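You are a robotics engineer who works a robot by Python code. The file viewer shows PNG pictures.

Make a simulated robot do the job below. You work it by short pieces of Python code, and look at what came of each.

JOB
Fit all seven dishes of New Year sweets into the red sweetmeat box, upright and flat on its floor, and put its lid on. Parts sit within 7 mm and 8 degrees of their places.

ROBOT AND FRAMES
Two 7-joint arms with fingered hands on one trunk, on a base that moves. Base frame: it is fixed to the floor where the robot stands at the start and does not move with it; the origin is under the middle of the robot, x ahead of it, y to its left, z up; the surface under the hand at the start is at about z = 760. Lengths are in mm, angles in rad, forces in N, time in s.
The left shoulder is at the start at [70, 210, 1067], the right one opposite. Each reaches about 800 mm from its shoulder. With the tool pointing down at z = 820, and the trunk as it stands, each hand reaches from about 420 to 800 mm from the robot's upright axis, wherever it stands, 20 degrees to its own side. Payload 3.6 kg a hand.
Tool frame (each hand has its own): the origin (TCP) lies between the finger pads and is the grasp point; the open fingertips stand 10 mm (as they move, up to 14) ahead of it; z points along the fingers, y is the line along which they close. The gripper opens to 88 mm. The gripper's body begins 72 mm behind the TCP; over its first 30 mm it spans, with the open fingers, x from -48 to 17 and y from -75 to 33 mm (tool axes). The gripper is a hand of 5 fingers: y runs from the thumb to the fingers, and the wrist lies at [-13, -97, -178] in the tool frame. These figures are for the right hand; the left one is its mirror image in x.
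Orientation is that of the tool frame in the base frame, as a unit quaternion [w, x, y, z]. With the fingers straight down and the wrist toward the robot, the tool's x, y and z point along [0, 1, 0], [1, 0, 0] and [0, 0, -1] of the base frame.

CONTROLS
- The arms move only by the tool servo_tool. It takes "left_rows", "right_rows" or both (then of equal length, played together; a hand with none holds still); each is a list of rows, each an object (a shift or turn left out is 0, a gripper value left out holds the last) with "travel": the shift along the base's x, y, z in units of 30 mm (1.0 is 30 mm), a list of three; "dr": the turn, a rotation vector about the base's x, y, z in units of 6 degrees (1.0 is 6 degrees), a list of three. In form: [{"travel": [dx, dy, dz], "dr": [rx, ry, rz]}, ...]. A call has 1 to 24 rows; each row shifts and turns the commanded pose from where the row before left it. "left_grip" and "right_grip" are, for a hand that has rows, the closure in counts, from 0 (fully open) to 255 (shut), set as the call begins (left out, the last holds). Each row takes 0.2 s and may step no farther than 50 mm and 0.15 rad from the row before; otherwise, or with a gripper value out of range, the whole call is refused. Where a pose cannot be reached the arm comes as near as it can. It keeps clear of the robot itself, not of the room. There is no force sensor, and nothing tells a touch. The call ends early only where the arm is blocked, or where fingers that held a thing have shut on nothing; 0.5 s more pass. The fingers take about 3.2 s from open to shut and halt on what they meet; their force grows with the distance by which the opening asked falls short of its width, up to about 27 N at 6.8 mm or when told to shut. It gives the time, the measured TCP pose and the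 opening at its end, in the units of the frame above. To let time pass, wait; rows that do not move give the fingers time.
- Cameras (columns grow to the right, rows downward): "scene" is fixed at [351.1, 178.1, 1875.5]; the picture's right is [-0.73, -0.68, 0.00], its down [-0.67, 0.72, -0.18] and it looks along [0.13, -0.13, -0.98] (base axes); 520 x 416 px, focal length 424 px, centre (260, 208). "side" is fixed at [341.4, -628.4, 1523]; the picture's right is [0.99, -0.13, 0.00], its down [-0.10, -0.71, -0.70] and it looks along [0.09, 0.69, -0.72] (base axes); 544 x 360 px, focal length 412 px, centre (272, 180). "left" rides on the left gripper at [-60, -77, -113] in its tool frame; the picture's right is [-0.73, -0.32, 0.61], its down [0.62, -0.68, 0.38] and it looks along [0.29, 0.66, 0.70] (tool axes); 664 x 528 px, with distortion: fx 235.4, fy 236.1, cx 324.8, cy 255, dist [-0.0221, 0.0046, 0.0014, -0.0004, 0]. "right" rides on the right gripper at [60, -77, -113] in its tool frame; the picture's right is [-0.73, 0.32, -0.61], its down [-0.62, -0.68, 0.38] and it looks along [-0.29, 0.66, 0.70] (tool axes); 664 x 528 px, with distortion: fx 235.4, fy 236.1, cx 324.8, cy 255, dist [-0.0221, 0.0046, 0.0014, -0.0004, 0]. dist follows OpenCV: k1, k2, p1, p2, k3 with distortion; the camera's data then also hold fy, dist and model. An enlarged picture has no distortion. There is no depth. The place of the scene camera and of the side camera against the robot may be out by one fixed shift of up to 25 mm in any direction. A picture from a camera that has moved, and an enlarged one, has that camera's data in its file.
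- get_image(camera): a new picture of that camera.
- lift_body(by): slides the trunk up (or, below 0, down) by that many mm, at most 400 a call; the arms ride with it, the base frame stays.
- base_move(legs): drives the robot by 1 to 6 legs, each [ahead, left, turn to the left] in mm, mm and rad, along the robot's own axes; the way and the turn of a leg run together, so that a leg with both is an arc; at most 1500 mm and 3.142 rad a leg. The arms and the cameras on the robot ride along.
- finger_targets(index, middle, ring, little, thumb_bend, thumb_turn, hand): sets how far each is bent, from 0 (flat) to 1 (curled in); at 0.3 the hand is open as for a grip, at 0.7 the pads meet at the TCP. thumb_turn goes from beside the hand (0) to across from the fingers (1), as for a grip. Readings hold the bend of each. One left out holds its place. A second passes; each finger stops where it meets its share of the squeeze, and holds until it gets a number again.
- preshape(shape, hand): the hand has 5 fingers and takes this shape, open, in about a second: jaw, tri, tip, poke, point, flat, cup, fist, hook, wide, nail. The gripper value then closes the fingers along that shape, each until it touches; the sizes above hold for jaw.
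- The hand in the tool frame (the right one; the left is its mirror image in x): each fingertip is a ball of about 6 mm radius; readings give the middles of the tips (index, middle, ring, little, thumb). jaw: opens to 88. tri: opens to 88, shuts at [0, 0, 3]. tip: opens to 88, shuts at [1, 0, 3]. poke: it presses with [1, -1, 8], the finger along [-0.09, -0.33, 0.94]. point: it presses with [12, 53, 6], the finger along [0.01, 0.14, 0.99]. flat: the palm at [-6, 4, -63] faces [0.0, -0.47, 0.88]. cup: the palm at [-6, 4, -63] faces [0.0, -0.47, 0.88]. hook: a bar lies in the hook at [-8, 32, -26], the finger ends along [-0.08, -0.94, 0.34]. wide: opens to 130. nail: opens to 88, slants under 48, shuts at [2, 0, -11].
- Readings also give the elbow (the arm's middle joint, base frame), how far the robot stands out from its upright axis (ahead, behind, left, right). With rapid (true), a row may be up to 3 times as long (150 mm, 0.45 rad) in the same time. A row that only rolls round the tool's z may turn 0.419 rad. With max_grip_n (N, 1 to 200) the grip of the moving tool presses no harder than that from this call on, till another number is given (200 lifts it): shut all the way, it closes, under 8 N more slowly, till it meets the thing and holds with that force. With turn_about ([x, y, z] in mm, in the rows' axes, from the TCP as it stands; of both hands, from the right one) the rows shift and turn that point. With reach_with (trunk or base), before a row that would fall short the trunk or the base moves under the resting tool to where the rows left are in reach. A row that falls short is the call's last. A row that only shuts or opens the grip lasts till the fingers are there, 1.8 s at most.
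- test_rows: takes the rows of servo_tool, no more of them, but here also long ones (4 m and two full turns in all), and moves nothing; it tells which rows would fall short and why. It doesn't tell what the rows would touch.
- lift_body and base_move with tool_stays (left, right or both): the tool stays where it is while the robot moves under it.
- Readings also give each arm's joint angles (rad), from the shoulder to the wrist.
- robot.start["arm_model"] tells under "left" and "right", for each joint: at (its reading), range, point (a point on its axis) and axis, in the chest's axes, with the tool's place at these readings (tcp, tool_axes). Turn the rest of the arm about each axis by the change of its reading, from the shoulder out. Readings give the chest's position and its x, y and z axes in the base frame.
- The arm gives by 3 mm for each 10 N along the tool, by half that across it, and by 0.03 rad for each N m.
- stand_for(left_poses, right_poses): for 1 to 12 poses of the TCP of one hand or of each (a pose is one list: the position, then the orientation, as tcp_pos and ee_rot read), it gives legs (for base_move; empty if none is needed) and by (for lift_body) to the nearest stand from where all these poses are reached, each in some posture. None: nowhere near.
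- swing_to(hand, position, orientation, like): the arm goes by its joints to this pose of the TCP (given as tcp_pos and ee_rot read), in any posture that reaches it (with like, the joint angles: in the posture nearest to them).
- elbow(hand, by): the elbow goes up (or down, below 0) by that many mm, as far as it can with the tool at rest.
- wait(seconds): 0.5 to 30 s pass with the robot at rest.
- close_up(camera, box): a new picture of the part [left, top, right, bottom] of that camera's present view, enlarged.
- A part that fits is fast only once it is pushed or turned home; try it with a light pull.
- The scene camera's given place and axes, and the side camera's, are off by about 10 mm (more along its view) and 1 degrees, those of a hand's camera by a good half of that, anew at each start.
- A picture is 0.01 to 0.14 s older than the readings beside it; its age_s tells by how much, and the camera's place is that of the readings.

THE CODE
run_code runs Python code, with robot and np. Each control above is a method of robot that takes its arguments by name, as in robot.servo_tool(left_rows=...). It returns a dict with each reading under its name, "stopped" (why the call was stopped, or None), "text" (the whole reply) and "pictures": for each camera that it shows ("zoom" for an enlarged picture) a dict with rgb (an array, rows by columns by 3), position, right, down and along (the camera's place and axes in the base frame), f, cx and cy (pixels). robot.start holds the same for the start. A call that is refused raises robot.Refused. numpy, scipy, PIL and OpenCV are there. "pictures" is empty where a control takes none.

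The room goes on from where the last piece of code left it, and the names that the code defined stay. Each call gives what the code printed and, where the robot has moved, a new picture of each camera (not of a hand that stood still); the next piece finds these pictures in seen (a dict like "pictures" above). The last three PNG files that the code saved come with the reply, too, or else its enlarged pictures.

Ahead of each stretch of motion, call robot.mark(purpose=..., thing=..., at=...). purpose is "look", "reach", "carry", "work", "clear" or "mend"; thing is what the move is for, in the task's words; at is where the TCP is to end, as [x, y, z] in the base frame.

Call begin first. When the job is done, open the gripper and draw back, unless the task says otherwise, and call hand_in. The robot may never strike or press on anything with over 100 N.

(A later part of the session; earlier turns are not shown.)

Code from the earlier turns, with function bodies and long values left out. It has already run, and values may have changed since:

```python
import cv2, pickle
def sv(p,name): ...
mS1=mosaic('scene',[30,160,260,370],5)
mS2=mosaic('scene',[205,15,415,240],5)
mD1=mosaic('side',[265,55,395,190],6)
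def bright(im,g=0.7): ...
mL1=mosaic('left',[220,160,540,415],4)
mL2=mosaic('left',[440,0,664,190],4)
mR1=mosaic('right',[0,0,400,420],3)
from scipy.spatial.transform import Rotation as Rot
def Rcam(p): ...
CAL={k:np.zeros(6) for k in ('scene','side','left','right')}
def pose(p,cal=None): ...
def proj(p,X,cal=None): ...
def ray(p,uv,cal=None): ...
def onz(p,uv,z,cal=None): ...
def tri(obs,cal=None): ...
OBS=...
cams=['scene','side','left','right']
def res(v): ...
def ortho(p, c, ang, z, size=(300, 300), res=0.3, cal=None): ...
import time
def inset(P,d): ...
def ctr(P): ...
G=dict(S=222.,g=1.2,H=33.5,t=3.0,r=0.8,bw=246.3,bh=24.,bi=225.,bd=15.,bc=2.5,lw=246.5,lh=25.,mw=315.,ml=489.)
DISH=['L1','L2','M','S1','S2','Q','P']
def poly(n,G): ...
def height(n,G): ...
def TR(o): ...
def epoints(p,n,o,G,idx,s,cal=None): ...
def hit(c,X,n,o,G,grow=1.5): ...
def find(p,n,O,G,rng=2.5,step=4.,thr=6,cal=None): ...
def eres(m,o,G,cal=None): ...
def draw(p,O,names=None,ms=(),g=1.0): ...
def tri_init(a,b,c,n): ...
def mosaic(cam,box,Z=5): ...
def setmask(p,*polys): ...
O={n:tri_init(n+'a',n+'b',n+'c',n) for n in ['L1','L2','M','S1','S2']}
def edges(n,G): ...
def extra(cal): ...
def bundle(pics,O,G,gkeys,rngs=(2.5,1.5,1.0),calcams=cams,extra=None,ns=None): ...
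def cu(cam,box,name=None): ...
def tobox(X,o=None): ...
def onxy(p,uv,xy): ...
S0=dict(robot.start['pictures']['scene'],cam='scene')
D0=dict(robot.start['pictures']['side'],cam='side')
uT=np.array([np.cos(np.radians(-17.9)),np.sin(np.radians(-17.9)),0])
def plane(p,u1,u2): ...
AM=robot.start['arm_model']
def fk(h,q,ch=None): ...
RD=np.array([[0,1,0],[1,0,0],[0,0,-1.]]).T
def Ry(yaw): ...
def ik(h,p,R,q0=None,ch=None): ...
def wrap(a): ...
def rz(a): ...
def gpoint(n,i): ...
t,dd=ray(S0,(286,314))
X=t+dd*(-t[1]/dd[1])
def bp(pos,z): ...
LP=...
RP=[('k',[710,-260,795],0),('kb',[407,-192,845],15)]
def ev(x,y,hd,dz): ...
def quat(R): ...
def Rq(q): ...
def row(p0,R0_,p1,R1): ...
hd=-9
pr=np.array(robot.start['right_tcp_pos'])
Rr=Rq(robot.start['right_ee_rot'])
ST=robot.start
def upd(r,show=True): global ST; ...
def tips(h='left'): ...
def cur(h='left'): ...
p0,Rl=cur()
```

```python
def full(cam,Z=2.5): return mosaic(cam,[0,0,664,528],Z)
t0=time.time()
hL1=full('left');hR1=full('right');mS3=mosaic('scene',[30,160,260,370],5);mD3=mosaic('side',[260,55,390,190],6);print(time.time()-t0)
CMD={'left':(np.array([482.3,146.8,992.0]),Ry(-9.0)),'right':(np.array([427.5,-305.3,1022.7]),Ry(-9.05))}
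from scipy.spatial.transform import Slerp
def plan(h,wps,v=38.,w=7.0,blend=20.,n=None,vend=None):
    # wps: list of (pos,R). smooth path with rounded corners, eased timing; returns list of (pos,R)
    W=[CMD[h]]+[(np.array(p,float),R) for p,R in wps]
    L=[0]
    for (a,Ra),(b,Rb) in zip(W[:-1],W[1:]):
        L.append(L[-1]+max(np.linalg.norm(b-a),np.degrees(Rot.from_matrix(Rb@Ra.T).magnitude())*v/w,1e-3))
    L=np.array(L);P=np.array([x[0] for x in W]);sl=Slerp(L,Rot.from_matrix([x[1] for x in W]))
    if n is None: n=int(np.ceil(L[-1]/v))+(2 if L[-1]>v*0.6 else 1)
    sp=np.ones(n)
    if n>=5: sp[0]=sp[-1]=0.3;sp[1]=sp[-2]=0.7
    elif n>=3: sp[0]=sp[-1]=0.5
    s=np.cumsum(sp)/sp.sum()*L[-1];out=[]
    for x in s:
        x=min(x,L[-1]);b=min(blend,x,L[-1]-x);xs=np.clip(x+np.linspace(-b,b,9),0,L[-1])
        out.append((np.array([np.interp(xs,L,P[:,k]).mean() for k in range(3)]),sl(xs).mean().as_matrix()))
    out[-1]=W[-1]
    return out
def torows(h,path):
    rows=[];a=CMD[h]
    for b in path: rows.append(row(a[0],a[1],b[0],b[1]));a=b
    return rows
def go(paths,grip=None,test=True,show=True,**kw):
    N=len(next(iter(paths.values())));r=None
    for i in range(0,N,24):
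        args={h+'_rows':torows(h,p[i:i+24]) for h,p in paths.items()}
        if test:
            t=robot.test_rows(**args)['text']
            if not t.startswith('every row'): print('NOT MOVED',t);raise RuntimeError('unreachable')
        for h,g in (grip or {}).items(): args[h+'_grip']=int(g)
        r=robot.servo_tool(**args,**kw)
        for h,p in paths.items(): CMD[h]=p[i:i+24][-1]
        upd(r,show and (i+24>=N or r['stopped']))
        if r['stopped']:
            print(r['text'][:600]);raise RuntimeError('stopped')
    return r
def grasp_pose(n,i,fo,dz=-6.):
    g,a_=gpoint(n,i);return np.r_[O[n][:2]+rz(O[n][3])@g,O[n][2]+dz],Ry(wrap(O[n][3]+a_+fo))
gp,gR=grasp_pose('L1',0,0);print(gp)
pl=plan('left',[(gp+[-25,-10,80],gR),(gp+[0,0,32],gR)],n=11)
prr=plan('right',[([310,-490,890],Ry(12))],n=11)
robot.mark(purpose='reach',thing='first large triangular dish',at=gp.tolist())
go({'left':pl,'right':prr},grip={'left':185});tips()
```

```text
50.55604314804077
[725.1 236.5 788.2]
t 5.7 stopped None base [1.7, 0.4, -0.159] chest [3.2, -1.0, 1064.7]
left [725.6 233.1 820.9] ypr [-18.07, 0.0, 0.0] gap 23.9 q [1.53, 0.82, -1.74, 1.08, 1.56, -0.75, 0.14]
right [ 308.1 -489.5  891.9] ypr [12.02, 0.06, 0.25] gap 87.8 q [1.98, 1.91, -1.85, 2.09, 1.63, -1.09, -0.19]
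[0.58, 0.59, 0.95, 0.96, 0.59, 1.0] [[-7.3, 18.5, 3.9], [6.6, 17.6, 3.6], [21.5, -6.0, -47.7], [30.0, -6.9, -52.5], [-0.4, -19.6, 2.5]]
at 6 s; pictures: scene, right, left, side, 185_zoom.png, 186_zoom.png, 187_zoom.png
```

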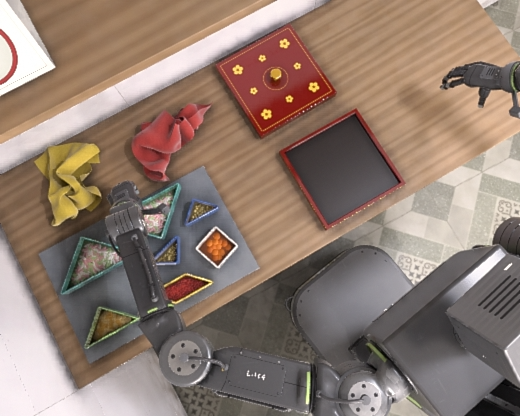

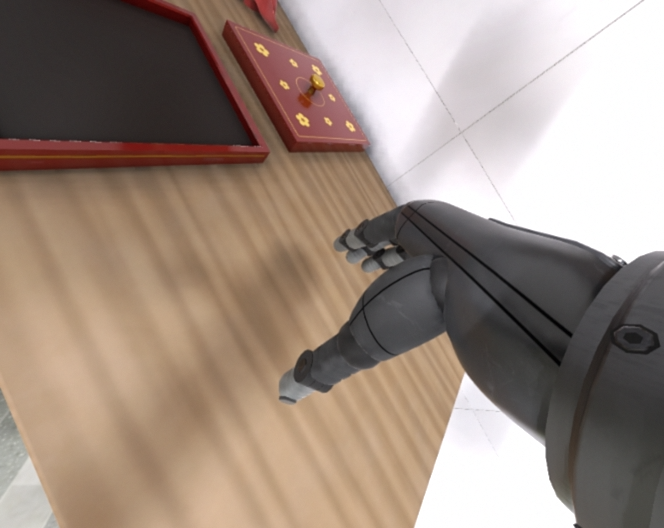

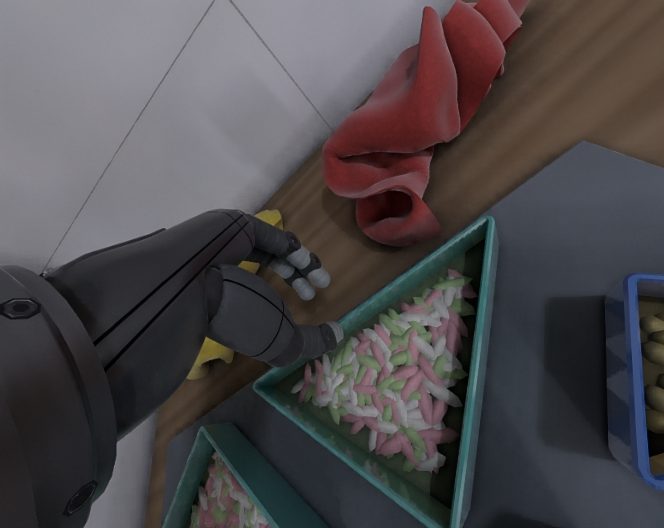

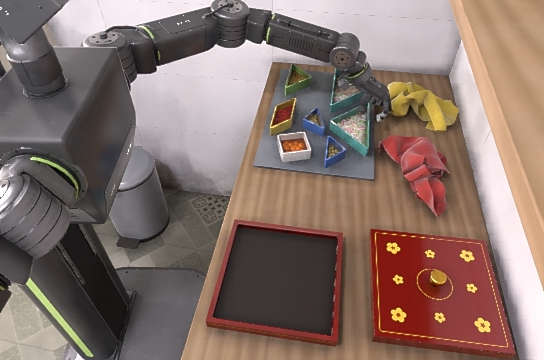

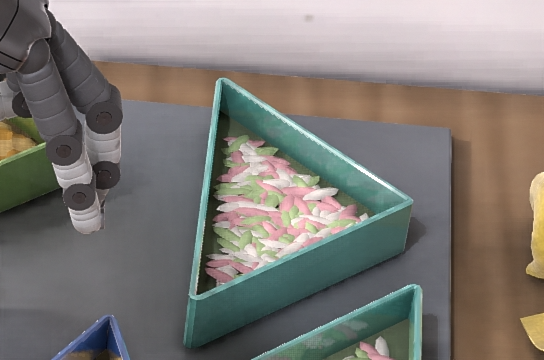

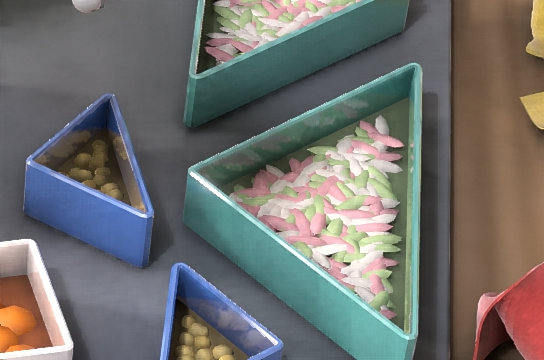

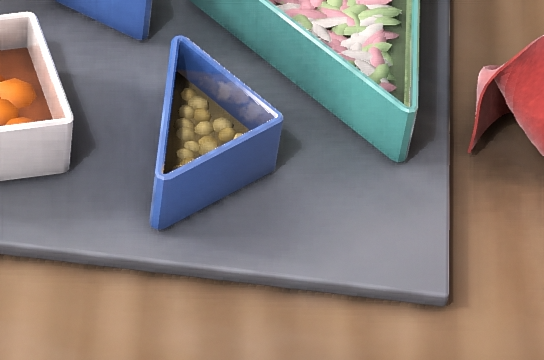

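```python
r=robot.get_image(camera='left');print(r.keys());print(r['text'][:700])
hL2=full('left');hR2=mosaic('right',[0,0,400,200],3);mD4=mosaic('side',[195,205,530,360],4)
HM={'left':[(-20,255),(45,262),(225,200),(300,228),(335,275),(350,330),(372,405),(330,405),(205,350),(125,440),(60,540),(-20,540)],
    'right':[(680,240),(620,252),(420,192),(325,238),(350,290),(272,385),(285,410),(440,350),(535,440),(580,540),(680,540)]}
def handmask(p):
    Z=p['f']/235.4;q=(np.array(HM[p['cam']])-[324.8,255])*Z+[p['cx'],p['cy']];setmask(p,q);return p
for p in (hL1,hL2,hR1,hR2): handmask(p)
zz=cu('side',[325,65,415,125]);z2=cu('left',[240,210,400,370])
p0,Rl=cur();T=np.array(ST['left_fingertips'])@Rl.T+p0
def circ(p,T,rad=6,up=2,g=0.7):
    im=cv2.resize(bright(p['rgb'],g),None,fx=up,fy=up,interpolation=cv2.INTER_CUBIC);c,Rc=pose(p)
    for X in T:
        u=proj(p,X)*up;cv2.circle(im,(int(u[0]),int(u[1])),int(rad*p['f']*up/((X-c)@Rc[:,2])),(255,0,0),1,cv2.LINE_AA)
    return im
sv(circ(zz,T),'a.png');sv(circ(z2,T),'b.png');sv(cv2.resize(draw(hL2,O,g=0.7),None,fx=0.7,fy=0.7),'c.png')
```

```text
dict_keys(['stopped', 'text', 'taken', 'pictures'])
taken
at 6 s; pictures: a.png, b.png, c.png
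```

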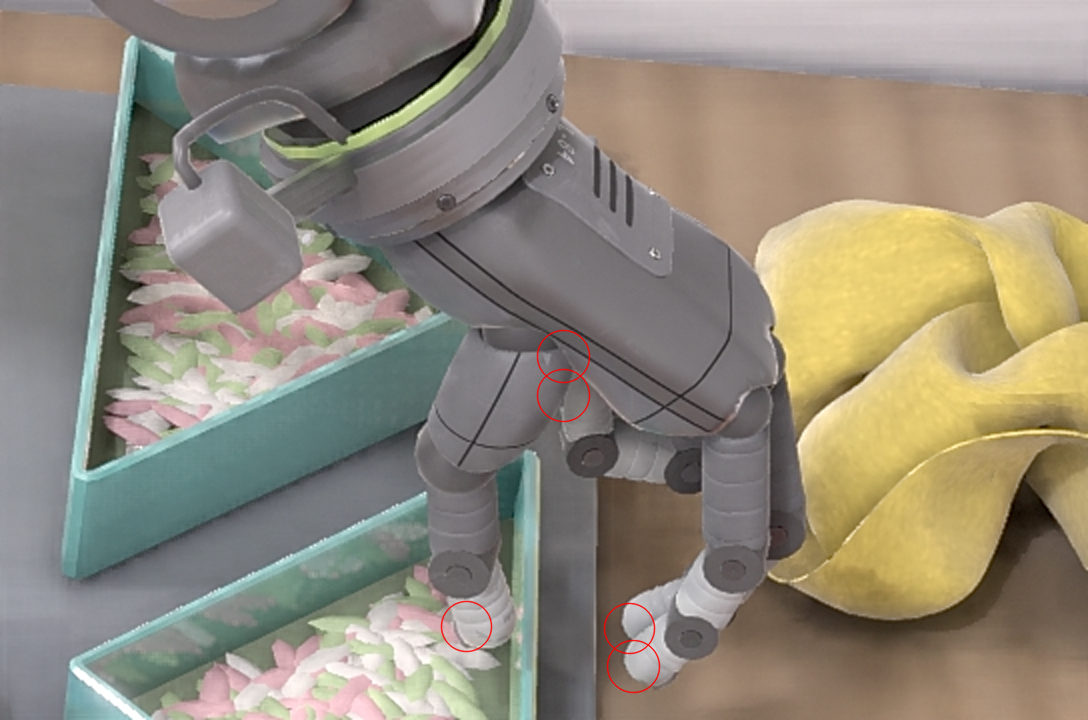

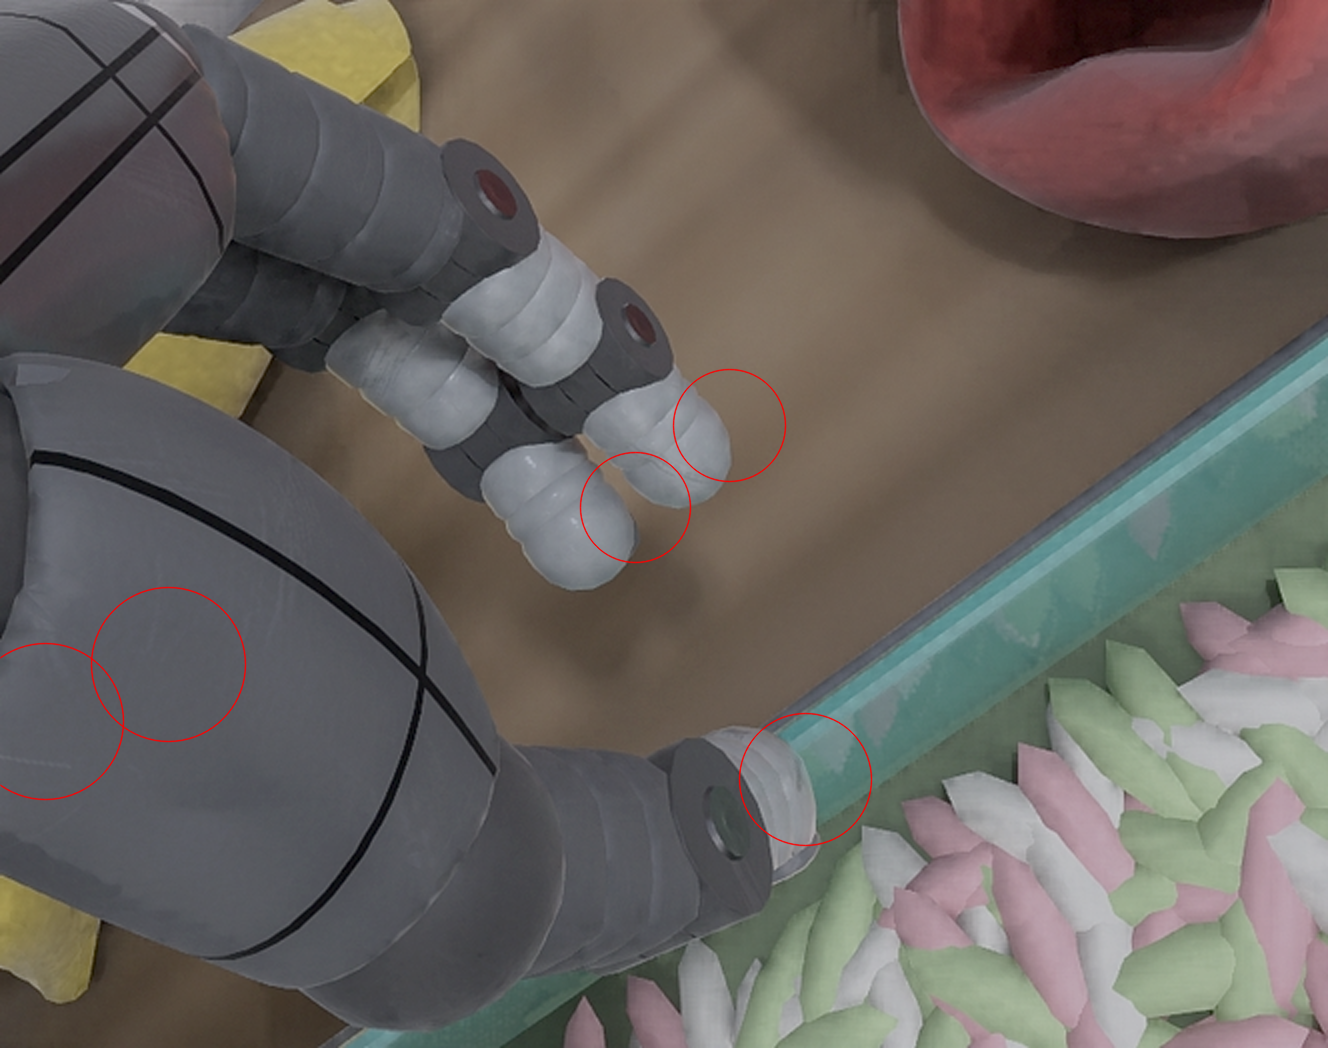

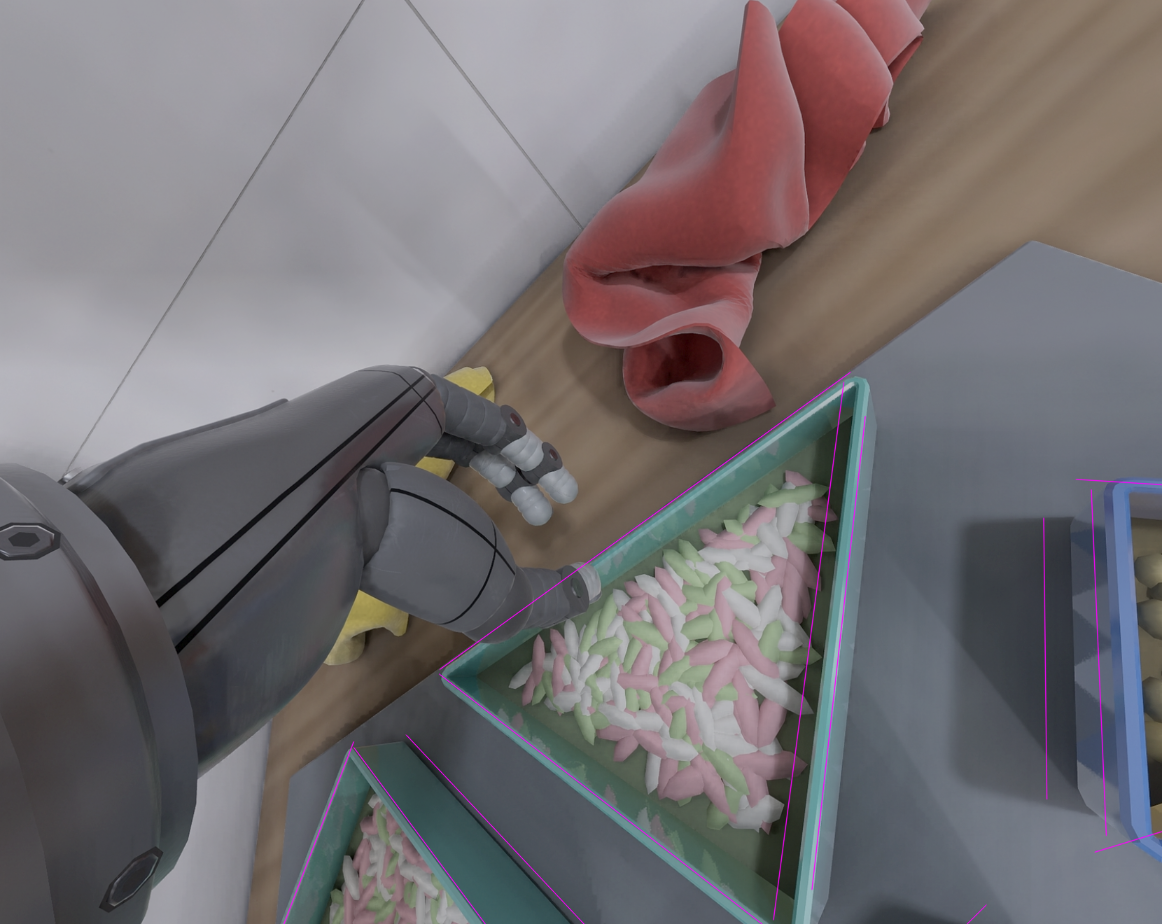

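```python
Lc0=dict(robot.start['pictures']['left'],cam='left')
for nm,p,st in [('start',Lc0,robot.start),('now',hL2,ST),('z2',z2,ST),('seen',seen['left'],ST)]:
    R=Rq(st['left_ee_rot']);print(nm,p['position'],(np.array(p['position'])-st['left_tcp_pos'])@R,np.round((R.T@Rcam(p)).T,4).tolist())
def fitcam(p,ns,rngs=(9,6,3,1.5,1),c0=None,OO=None):
    OO=OO or O
    cal=dict(CAL);k=p['cam'];cal[k]=np.array(CAL[k] if c0 is None else c0,float)
    for rng in rngs:
        ms=[m for n in ns for m in [find(p,n,OO,G,rng,thr=3,cal=cal)] if m]
        f=lambda v:np.concatenate([eres(m,OO[m['n']],G,{k:v}) for m in ms])
        v0=cal[k];r0=f(v0);J=np.array([(f(v0+1e-3*e)-r0)/1e-3 for e in np.eye(6)]).T;dv=np.zeros(6)
        for sg in np.array([1,.6,.4,.3,.2,.15,.1,.1])*max(rng,2):
            r=r0+J@dv;W=1/np.sqrt(1+(r/sg)**2)
            dv=np.linalg.lstsq(np.vstack([J*W[:,None],np.diag([.05]*3+[.3]*3)]),np.r_[-r0*W,np.zeros(6)],rcond=None)[0]
        cal[k]=v0+dv
    print(k,len(r),'med',np.round(np.median(abs(r)),3),'inl',np.round((abs(r)<0.3).mean(),2),np.round(cal[k],2).tolist())
    return cal[k]
for p in (mL1,hL1,hL2): p['fit']=fitcam(p,DISH)
```

```text
start [ 376.7  160.9 1105.9] [ -59.6  -76.7 -115. ] [[-0.7256, -0.3225, 0.6079], [0.6241, -0.6807, 0.3837], [0.29, 0.6577, 0.6952]]
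now [634.3 200.3 936.4] [ -59.5  -76.6 -115.5] [[-0.7259, -0.3232, 0.6071], [0.6234, -0.682, 0.3823], [0.2905, 0.656, 0.6966]]
z2 [634.3 200.3 936.4] [ -59.5  -76.6 -115.5] [[-0.7259, -0.3232, 0.6071], [0.6234, -0.682, 0.3823], [0.2905, 0.656, 0.6966]]
seen [634.3 200.3 936.4] [ -59.5  -76.6 -115.5] [[-0.7259, -0.3232, 0.6071], [0.6234, -0.682, 0.3823], [0.2905, 0.656, 0.6966]]
left 607 med 0.049 inl 0.97 [-0.57, -0.78, -1.62, -0.07, 0.18, -0.4]
left 424 med 0.09 inl 0.85 [-0.21, -0.61, -1.9, -0.09, 0.34, -0.28]
left 228 med 0.033 inl 1.0 [-1.06, -0.0, 4.54, -0.15, 0.24, -0.44]
at 6 s; pictures: none, as the robot has not moved
```

```python
mR1['fit']=CAL['right'].copy()
sv(draw(hR2,O,g=0.8),'a.png');sv(draw(hR1,O,g=0.8)[200:1320,:1000],'b.png');sv(draw(hL1,O,g=0.6)[:750,900:],'c.png')
```

```text
at 6 s; pictures: a.png, b.png, c.png
```

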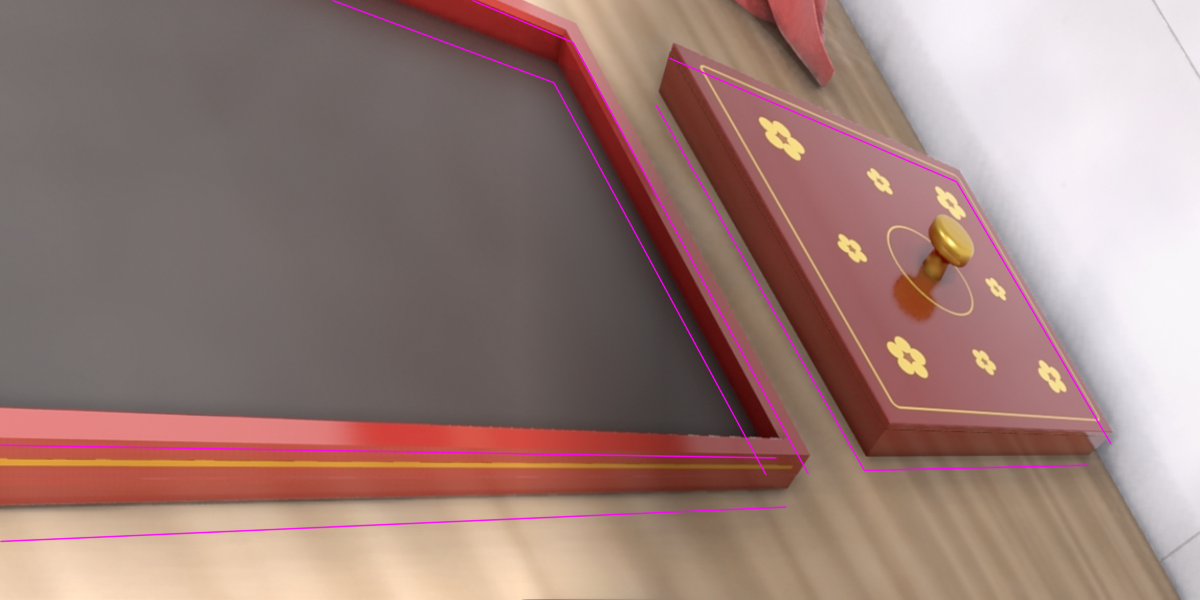

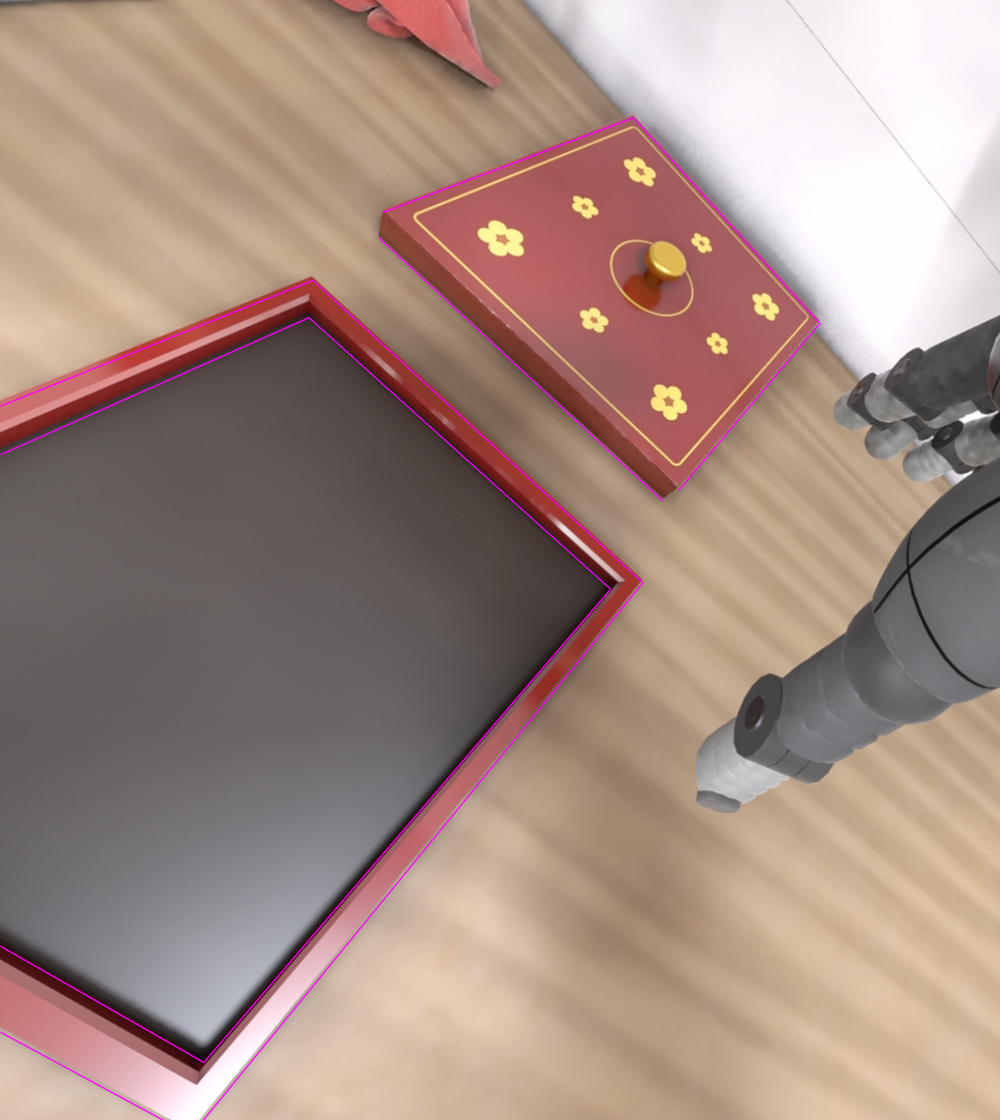

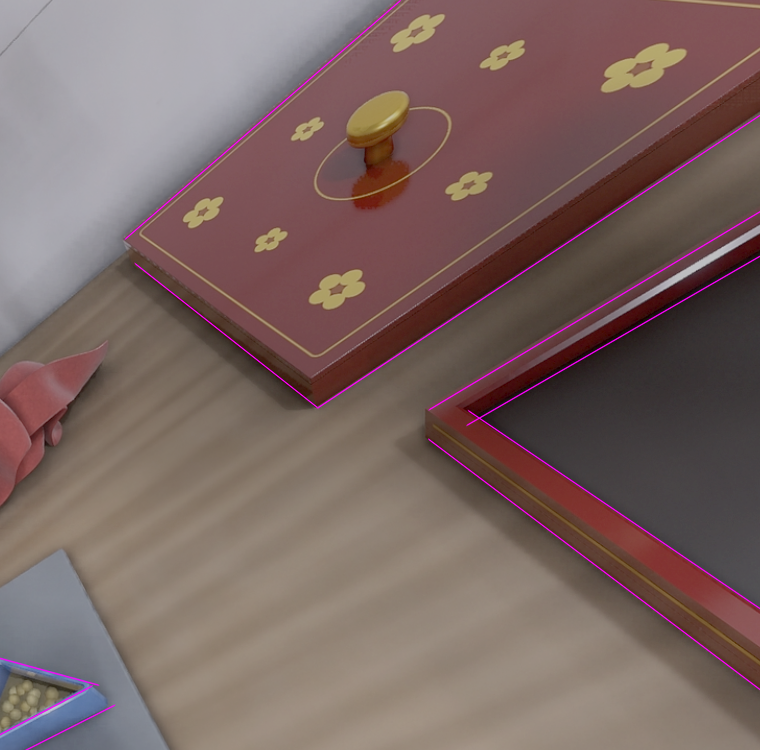

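```python
def addobs(p,dct,off=(0,0),sc=1):
    for n,uv in dct.items(): OBS.setdefault(n,[]).append((p,(uv[0]/sc+off[0],uv[1]/sc+off[1])))
addobs(hR2,dict(fNL=(781,138),fL=(880,181),fFL=(950,202),fN=(852,248),fF=(996,288),fNR=(908,357),fR=(984,361),fFR=(1052,376),bFL=(576,23),bFR=(809,457),lNL=(675,43),lFL=(958,168),lFR=(1111,430)))
addobs(hR1,dict(fNL=(501,239),fL=(585,207),fFL=(640,171),fN=(594,320),fF=(702,243),fNR=(669,401),fR=(717,343),fFR=(765,306),bFL=(312,277),bFR=(640,580),lFL=(633,117),lFR=(818,322)),(0,200))
addobs(hL1,dict(fNL=(337,289),fL=(270,239),fFL=(203,212),fN=(469,185),fF=(307,129),fNR=(643,68),fR=(502,55),fFR=(417,32),bFL=(426,409),mFR=(63,549)),(900,0))
addobs(hL2,dict(mFR=(1032,240)),sc=0.7)
for p,i in [(mL1,'l0'),(mL2,'l0'),(hL1,'l1'),(hL2,'l2'),(mR1,'r0'),(hR1,'r1'),(hR2,'r2')]: p['id']=i;CAL[i]=np.zeros(6)
def pose(p,cal=None):
    cal=cal or CAL;c=cal[p['cam']]+cal.get(p.get('id'),0)
    if 'R' not in p: p['R']=Rcam(p)
    return np.array(p['position'])+p['R']@c[:3], p['R']@Rot.from_rotvec(np.radians(c[3:])).as_matrix()
# re-scale model as a first guess
sc_=0.98;c0=np.array([385,-5,1120.])
old={k:pose(p) for k,p in dict(scene=mS1,side=mD1,left=mL1,right=mR1).items()}
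for k,p in dict(scene=mS1,side=mD1,left=mL1,right=mR1).items():
    CAL[k][:3]=(c0+(old[k][0]-c0)*sc_-p['position'])@p['R']
for n in O: O[n][:3]=c0+(O[n][:3]-c0)*sc_
for k in G: G[k]*=sc_
anch=[n for n in OBS if n[0] in 'f']+['bFL','bFR','mFR','mFL','mNL']
Ttips=T.copy()
def extra(cal):
    r=[];Z={}
    for n in anch:
        x=tri(OBS[n],cal);Z.setdefault(n[0],[]).append(x[2])
        for p,uv in OBS[n]: r+=list((proj(p,x,cal)-uv)/(0.7 if n[0]=='f' else 2))
    for z in Z.values(): r+=list((np.array(z)-np.mean(z))/0.3)
    for k in cal:
        if k not in cams: r+=list(cal[k][:3]/0.4)+list(cal[k][3:]/0.08)
    r+=list((proj(z2,Ttips[0],cal)-[339,226.5])/5)+list((proj(z2,Ttips[1],cal)-[289.5,267.5])/5)
    return r
setmask(mS3,[(750,200),(1150,200),(1150,1050),(700,1050),(700,760),(920,640),(850,420)])
setmask(mD3,[(0,0),(330,0),(370,250),(290,250),(200,120),(90,190),(30,190)])
PICS=[mS1,mS2,mD1,mD4,mL1,mL2,mR1,hL1,hL2,hR1,hR2,mS3,mD3]
allc=list(CAL)
ms=bundle(PICS,O,G,['S','g','H','t','r'],extra=extra,ns=DISH,calcams=allc,rngs=(2.5,1.5,1.0))
print({k:round(float(v),2) for k,v in G.items()})
for n in O: print(n,O[n])
for k in allc: print(k,np.round(CAL[k],2).tolist())
for n in anch+['bNR','knob','lNLb','lNL','lFL','lFR','lNR']: print(n,tri(OBS[n]))
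sv(circ(zz,T),'a.png');sv(circ(z2,T,up=1),'b.png')
```

```text
2.5 3858 median 0.067
1.5 3768 median 0.064
1.0 3765 median 0.063
{'S': 219.85, 'g': 0.68, 'H': 30.93, 't': 3.41, 'r': 1.23, 'bw': 241.37, 'bh': 24.01, 'bi': 220.5, 'bd': 14.01, 'bc': 2.65, 'lw': 241.57, 'lh': 24.5, 'mw': 308.7, 'ml': 479.22, 'rb': 1.76}
L1 [683.8 238.8 800.4 162.2   0.    0. ]
L2 [698.9 417.4 800.4 -17.7   0.    0. ]
M [562.  497.9 800.4 -17.7   0.    0. ]
S1 [596.4 146.2 800.4 -17.7   0.    0. ]
S2 [577.2 276.6 800.4 178.9   0.    0. ]
Q [500.  182.3 800.4   2.3   0.    0. ]
P [493.3 315.5 800.4 -17.8   0.    0. ]
box [ 406.5 -188.   786.5  -17.1    0.     0. ]
lid [ 703.3 -254.5  786.3  -15.9    0.     0. ]
scene [-1.26, -3.29, 17.9, -0.37, -0.07, 0.19]
side [-7.05, 5.0, 12.88, -0.32, -0.14, 0.35]
left [5.11, -4.03, -3.06, -0.16, 0.18, -0.5]
right [-1.25, -0.36, 2.75, -0.28, 0.06, -0.35]
l0 [-0.01, -0.26, -0.34, 0.02, -0.01, -0.05]
l1 [-0.07, 0.25, 0.14, -0.01, 0.03, 0.08]
l2 [0.07, 0.01, 0.16, -0.03, -0.02, -0.04]
r0 [0.15, -0.08, -0.1, 0.05, 0.06, -0.01]
r1 [-0.04, 0.13, 0.07, -0.05, -0.02, 0.01]
r2 [-0.13, -0.04, 0.06, -0.01, -0.04, -0.02]
fFL [ 795.2 -204.8  786.3]
fFR [ 754.1 -349.2  786.6]
fNL [ 651.  -164.1  786.2]
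fNR [ 610.1 -308.9  786.4]
fF [ 770.1 -275.7  786.2]
fL [ 721.4 -189.9  786.7]
fR [ 684.3 -323.9  786.2]
fN [ 635.5 -238.1  786.6]
bFL [ 556.5 -111.3  786.1]
bFR [ 486.2 -341.3  785.7]
mFR [680.7  51.3 766.7]
mFL [826.6 506.5 767.6]
mNL [532.8 600.3 766.9]
bNR [ 257.4 -272.7  782.6]
knob [ 702.7 -256.8  811.8]
lNLb [ 619.5 -108.9  761.3]
lNL [ 619.9 -108.7  785.5]
lFL [ 850.9 -173.8  785.5]
lFR [ 785.1 -404.8  785.4]
lNR [ 555.1 -340.3  785.4]
at 6 s; pictures: a.png, b.png
```

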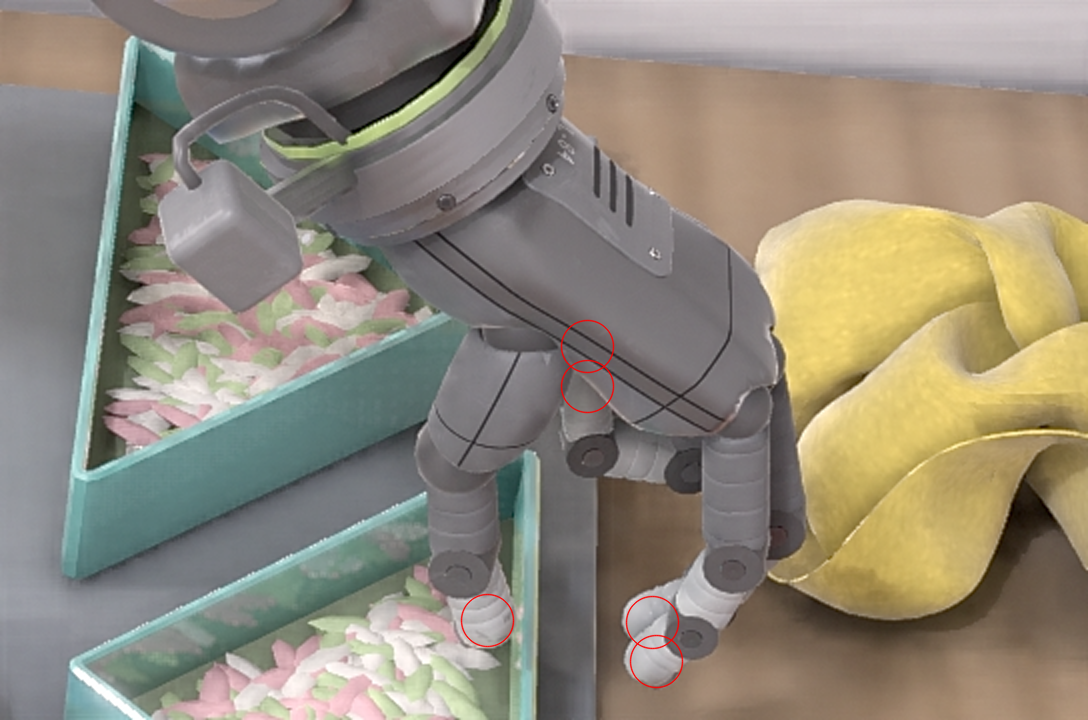

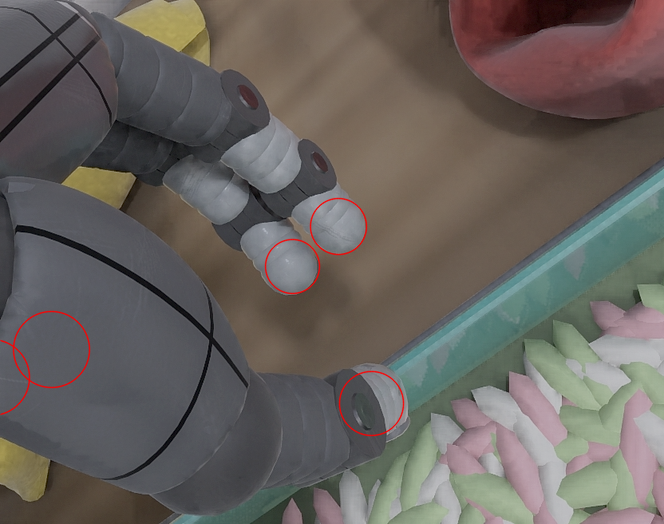

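```python
def fitobj(pics,n,o0,dofs=(0,1,3),rngs=(4,2.5,1.5,1.0),OO=None,prior=None,gk=(),use=None,quiet=False):
    OO=dict(OO or O);o=np.array(o0,float);dofs=list(dofs);g=dict(G)
    for rng in rngs:
        OO[n]=o
        ms=[m for p in pics for m in [find(p,n,OO,g,rng,thr=2.5)] if m]
        if use:
            for m in ms:
                k=use(m)
                for q in('idx','s','uv','nm','sc'): m[q]=m[q][k]
            ms=[m for m in ms if len(m['s'])]
        def f(v):
            oo=o.copy();oo[dofs]+=v[:len(dofs)];gg=dict(g)
            for q,x in zip(gk,v[len(dofs):]): gg[q]+=x
            return np.concatenate([eres(m,oo,gg) for m in ms])
        nv=len(dofs)+len(gk);r0=f(np.zeros(nv));J=np.array([(f(1e-3*e)-r0)/1e-3 for e in np.eye(nv)]).T;dv=np.zeros(nv)
        for sg in np.array([1,.6,.4,.3,.2,.15,.12,.12])*max(rng,2):
            r=r0+J@dv;W=1/np.sqrt(1+(r/sg)**2)
            dv=np.linalg.lstsq(np.vstack([J*W[:,None],0.1*np.eye(nv)]),np.r_[-r0*W,np.zeros(nv)],rcond=None)[0]
        o=o.copy();o[dofs]+=dv[:len(dofs)]
        for q,x in zip(gk,dv[len(dofs):]): g[q]+=x
    r=r0+J@dv;sd=np.sqrt(np.diag(np.linalg.inv((J*W[:,None]).T@(J*W[:,None])+0.01*np.eye(nv))))*0.6
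    if not quiet: print(n,np.round(o,2).tolist(),'n',len(r),'med',np.round(np.median(abs(r)),2),'inl',np.round((abs(r)<0.35).mean(),2),'sd',np.round(sd,2).tolist(),{q:round(g[q],2) for q in gk})
    fitobj.ms=ms;fitobj.g=g;fitobj.score=(abs(r)<0.35).sum()
    return o
C=np.array([tri(OBS['bFL']),tri(OBS['bFR']),onz(mS2,(1004,842),786),onz(mS2,(610,1073),786)]);print(C,C.mean(0))
O['box']=np.r_[C.mean(0)[:2],786,-17.0,0,0]
O['box']=fitobj([mS2,mD4,mR1,hR1,hR2,hL1],'box',O['box'],(0,1,2,3),(1.5,1,0.8),gk=('bw','bi','bh','bd','bc'));G.update(fitobj.g);msb=fitobj.ms
O['lid']=fitobj([mS2,mD4,mR1,hR1,hR2,hL1],'lid',[702.6,-256.8,786,-15.9,0,0],(0,1,2,3),(1.5,1,0.8),gk=('lw','lh'));G.update(fitobj.g)
def off(h='left'):
    p,R=cur(h);return p-CMD[h][0],R@CMD[h][1].T
def tocmd(p,R,h='left',rot=False):
    dp,dR=off(h);return np.array(p)-dp,(dR.T@R if rot else R)
def hold(h,n): return [CMD[h]]*n
gp,gR=grasp_pose('L1',0,0);print(gp,off()[0])
robot.mark(purpose='reach',thing='first large triangular dish',at=gp.tolist())
go({'left':plan('left',[tocmd(gp+[0,0,17],gR),tocmd(gp,gR)],v=12,blend=4)},grip={'left':200});tips()
print(cur()[0]-gp)
if np.linalg.norm(cur()[0]-gp)<2.5:
    go({'left':hold('left',5)},grip={'left':255});tips()
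p0,Rl=cur();T=np.array(ST['left_fingertips'])@Rl.T+p0
zz=cu('side',[325,80,415,140]);sv(circ(zz,T[[0,1,4]]),'a.png')
```

```text
[[ 556.5 -111.3  786.1]
 [ 486.2 -341.3  785.7]
 [ 256.8 -271.3  786. ]
 [ 326.5  -41.3  786. ]] [ 406.5 -191.3  785.9]
box [406.35, -191.18, 786.8, -16.99, 0.0, 0.0] n 688 med 0.09 inl 0.95 sd [0.04, 0.04, 0.17, 0.03, 0.14, 0.15, 0.37, 0.25, 0.3] {'bw': np.float64(240.93), 'bi': np.float64(220.81), 'bh': np.float64(23.9), 'bd': np.float64(13.9), 'bc': np.float64(1.74)}
lid [703.18, -256.7, 785.19, -15.63, 0.0, 0.0] n 503 med 0.15 inl 0.83 sd [0.08, 0.06, 0.13, 0.04, 0.16, 0.24] {'lw': np.float64(241.21), 'lh': np.float64(24.84)}
[716.4 228.3 794.4] [ 0.5 -3.4  0.7]
t 7.1 stopped None base [1.7, 0.4, -0.159] chest [1.6, -0.3, 1068.1]
left [717.5 231.2 793.9] ypr [-18.07, -0.09, -0.07] gap 17.8 q [1.5, 0.83, -1.78, 1.12, 1.52, -0.68, 0.2]
right [ 307.6 -490.   892.3] ypr [12.02, 0.13, 0.34] gap 87.8 q [1.97, 1.91, -1.86, 2.09, 1.62, -1.08, -0.2]
[0.62, 0.62, 0.95, 0.96, 0.62, 1.0] [[-7.7, 15.1, 3.0], [7.4, 14.7, 3.4], [20.9, -5.9, -45.5], [31.0, -7.0, -52.5], [-0.7, -17.5, 3.5]]
[ 1.1  2.9 -0.5]
at 7 s; pictures: scene, left, side, a.png
```

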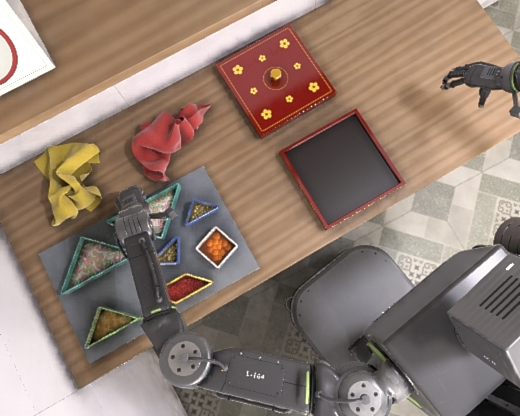

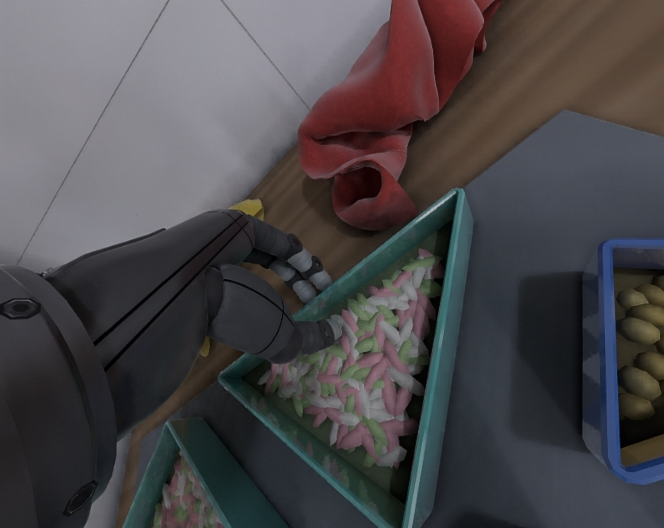

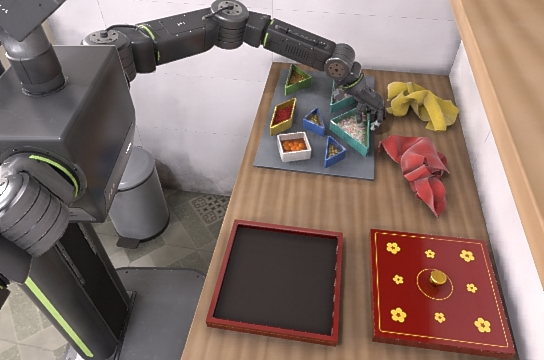

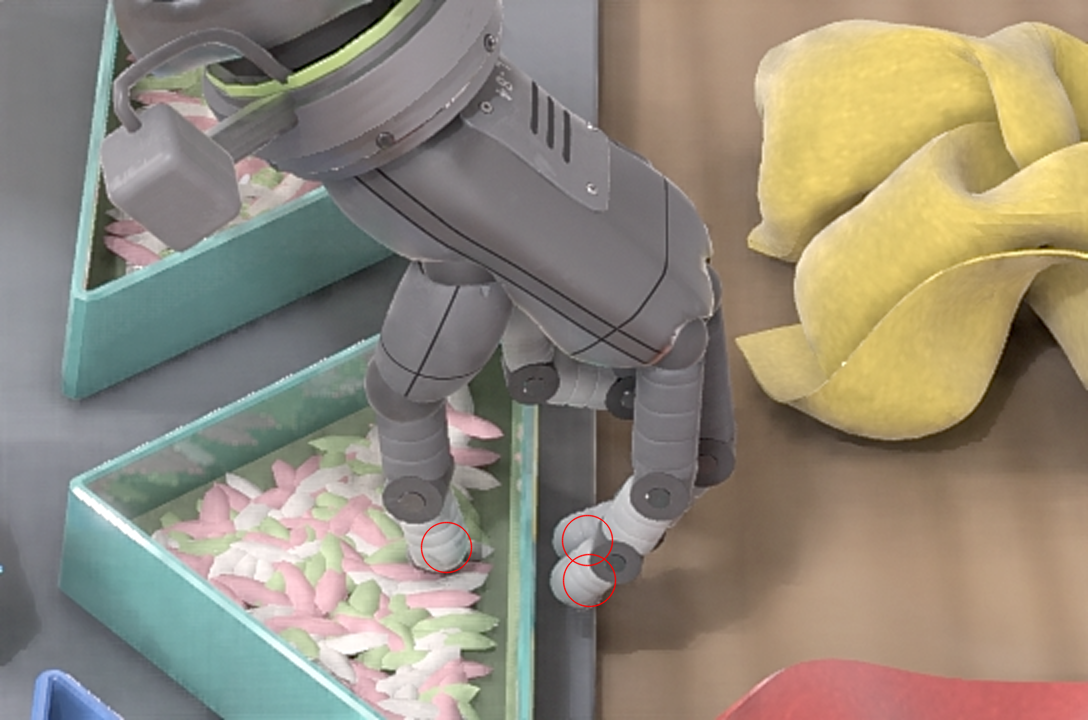

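```python
import re,ast
def refpose(h='left'):
    t=robot.test_rows(**{h+'_rows':[dict(travel=[0,0,0],dr=[0,0,0])]})['text']
    F=np.array(ast.literal_eval(t[t.index('[['):t.index(']]')+2]));p,R=cur(h)
    return (F-np.array(ST[h+'_fingertips'])@R.T).mean(0)
print(refpose(),CMD['left'][0],cur()[0]);print(refpose('right'),CMD['right'][0],cur('right')[0])
go({'left':[(gp,gR)]*5},grip={'left':255});tips();print(off()[0])
def shotL(box=(170,130,560,528),Z=2):
    p=mosaic('left',box,Z);return handmask(p)
def rel(o,h='left'):
    p,R=cur(h);t,Ro=TR(o);return R.T@(t-p),R.T@Ro
def topose(t,R):
    z=R[:,2];ax=np.cross([0,0,1],z);s=np.linalg.norm(ax);rv=ax/max(s,1e-9)*np.arctan2(s,z[2])
    Rz=Rot.from_rotvec(-rv).as_matrix()@R
    return np.r_[t,np.degrees(np.arctan2(Rz[1,0],Rz[0,0])),np.degrees(rv[:2])]
def pred(rl,h='left'):
    p,R=cur(h);return topose(p+R@rl[0],R@rl[1])
HM['left']=[(-20,255),(45,262),(225,200),(300,228),(335,275),(340,345),(280,375),(205,350),(125,440),(60,540),(-20,540)]
pL=shotL();o=fitobj([pL],'L1',O['L1'],range(6));REL=rel(o)
zz=cu('side',[325,80,415,140]);sv(cv2.resize(draw(zz,dict(L1=o)),None,fx=2,fy=2),'a.png')
```

```text
[716.2 230.9 794.2] [715.9 231.7 793.7] [717.5 231.2 793.9]
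[ 307.1 -490.5  891.2] [ 310. -490.  890.] [ 307.6 -490.   892.3]
t 8.7 stopped None base [1.7, 0.4, -0.159] chest [1.6, -0.4, 1068.1]
left [716.2 227.7 794.2] ypr [-18.07, -0.09, -0.07] gap 0.0 q [1.5, 0.83, -1.78, 1.12, 1.51, -0.68, 0.21]
right [ 307.7 -489.9  892.4] ypr [12.02, 0.13, 0.34] gap 87.8 q [1.97, 1.91, -1.86, 2.09, 1.62, -1.08, -0.2]
[0.7, 0.7, 0.98, 0.99, 0.71, 1.0] [[-8.9, 4.5, 4.2], [7.1, 6.6, 2.4], [20.9, -6.4, -49.7], [30.3, -6.0, -54.7], [0.4, -5.0, 2.4]]
[-0.2 -0.6 -0.2]
L1 [682.89, 242.42, 799.4, 157.95, -1.56, -0.95] n 120 med 0.08 inl 0.92 sd [0.56, 1.08, 0.31, 0.37, 1.49, 0.97] {}
at 9 s; pictures: scene, left, side, a.png
```

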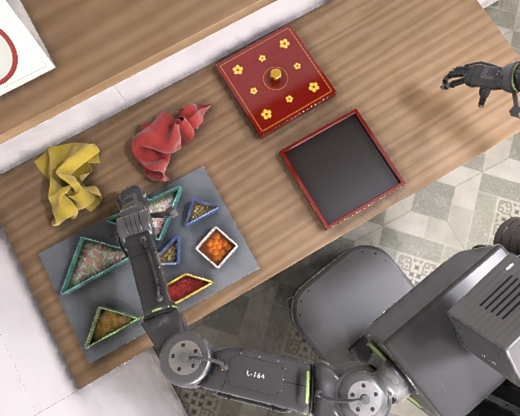

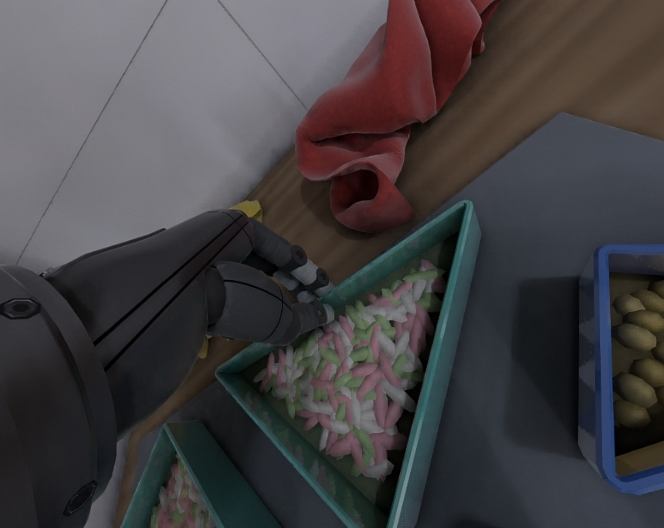

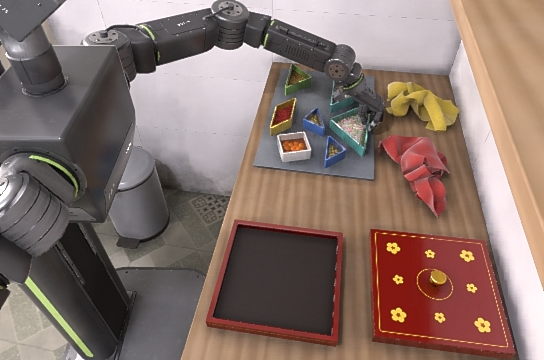

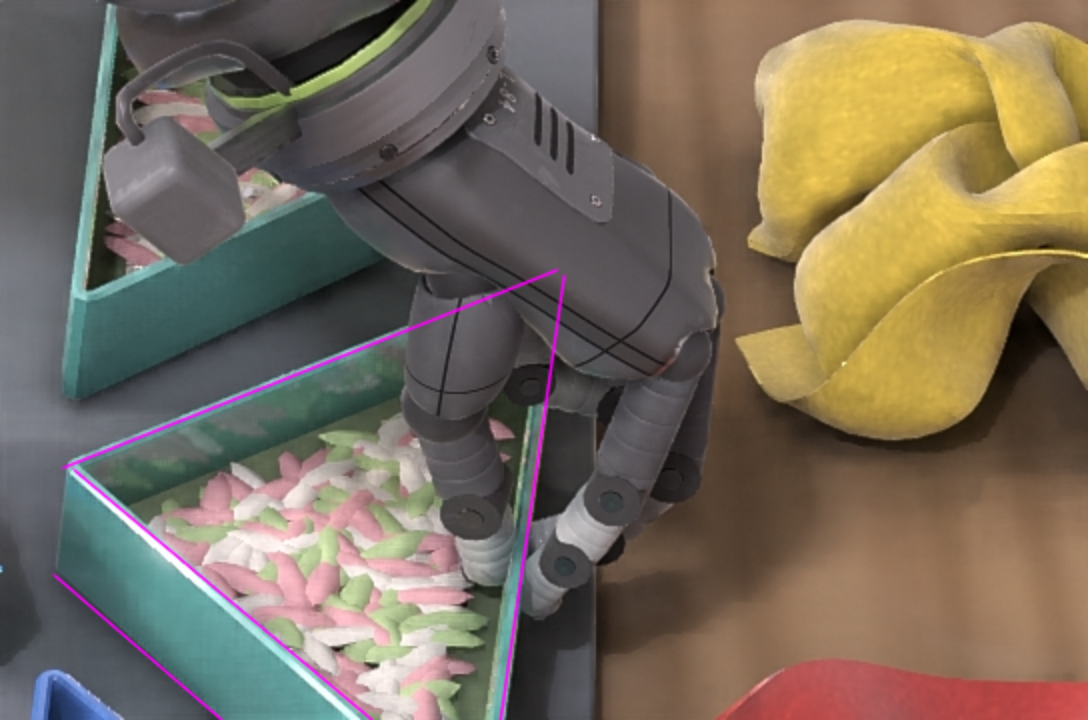

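```python
robot.mark(purpose='carry',thing='first large triangular dish',at=bp((108,0),800).tolist())
go({'left':[(gp+[0,0,z],gR) for z in (3,9,18,28,35)]});tips();print(off()[0])
def zoomon(cam,o,n,Z=5,mg=12):
    base=dict(robot.get_image(camera=cam)['pictures'][cam],cam=cam)
    t,R=TR(o);P=poly(n,G);X=np.vstack([np.c_[P,np.zeros(len(P))],np.c_[P,-height(n,G)*np.ones(len(P))]])@R.T+t
    uv=proj(base,X);H,W=base['rgb'].shape[:2]
    lo=np.maximum(uv.min(0)-mg,0);hi=np.minimum(uv.max(0)+mg,[W,H])
    lo=np.minimum(lo,[W-W/Z,H-H/Z]);hi=np.maximum(hi,lo+[W/Z-1,H/Z-1])
    return mosaic(cam,[lo[0],lo[1],hi[0],hi[1]],Z)
o=pred(REL);pL=shotL();pD=zoomon('side',o,'L1');pS=zoomon('scene',o,'L1',4)
o=fitobj([pL,pD,pS],'L1',o,range(6),(10,7,4,2.5,1.5,1))
sv(draw(pD,dict(L1=o),ms=fitobj.ms),'a.png');sv(draw(pL,dict(L1=o),ms=fitobj.ms,g=0.7),'b.png')
```

```text
t 10.4 stopped None base [1.7, 0.4, -0.159] chest [2.0, -0.1, 1068.1]
left [717.2 227.2 828.8] ypr [-18.07, -0.09, -0.07] gap 0.0 q [1.55, 0.85, -1.75, 1.16, 1.51, -0.75, 0.21]
right [ 307.5 -490.1  893.2] ypr [12.02, 0.14, 0.18] gap 87.8 q [1.97, 1.91, -1.86, 2.09, 1.62, -1.08, -0.2]
[0.7, 0.7, 1.0, 1.0, 0.71, 1.0] [[-7.3, 3.5, 3.4], [5.3, 6.5, 4.0], [20.9, -3.9, -54.9], [31.2, -4.9, -59.6], [2.6, -5.6, 2.4]]
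[ 0.8 -1.1 -0.6]
L1 [690.14, 247.04, 818.23, 154.41, -1.37, -1.49] n 304 med 0.37 inl 0.49 sd [0.11, 0.2, 0.22, 0.1, 0.2, 0.22] {}
at 10 s; pictures: scene, left, side, a.png, b.png
```

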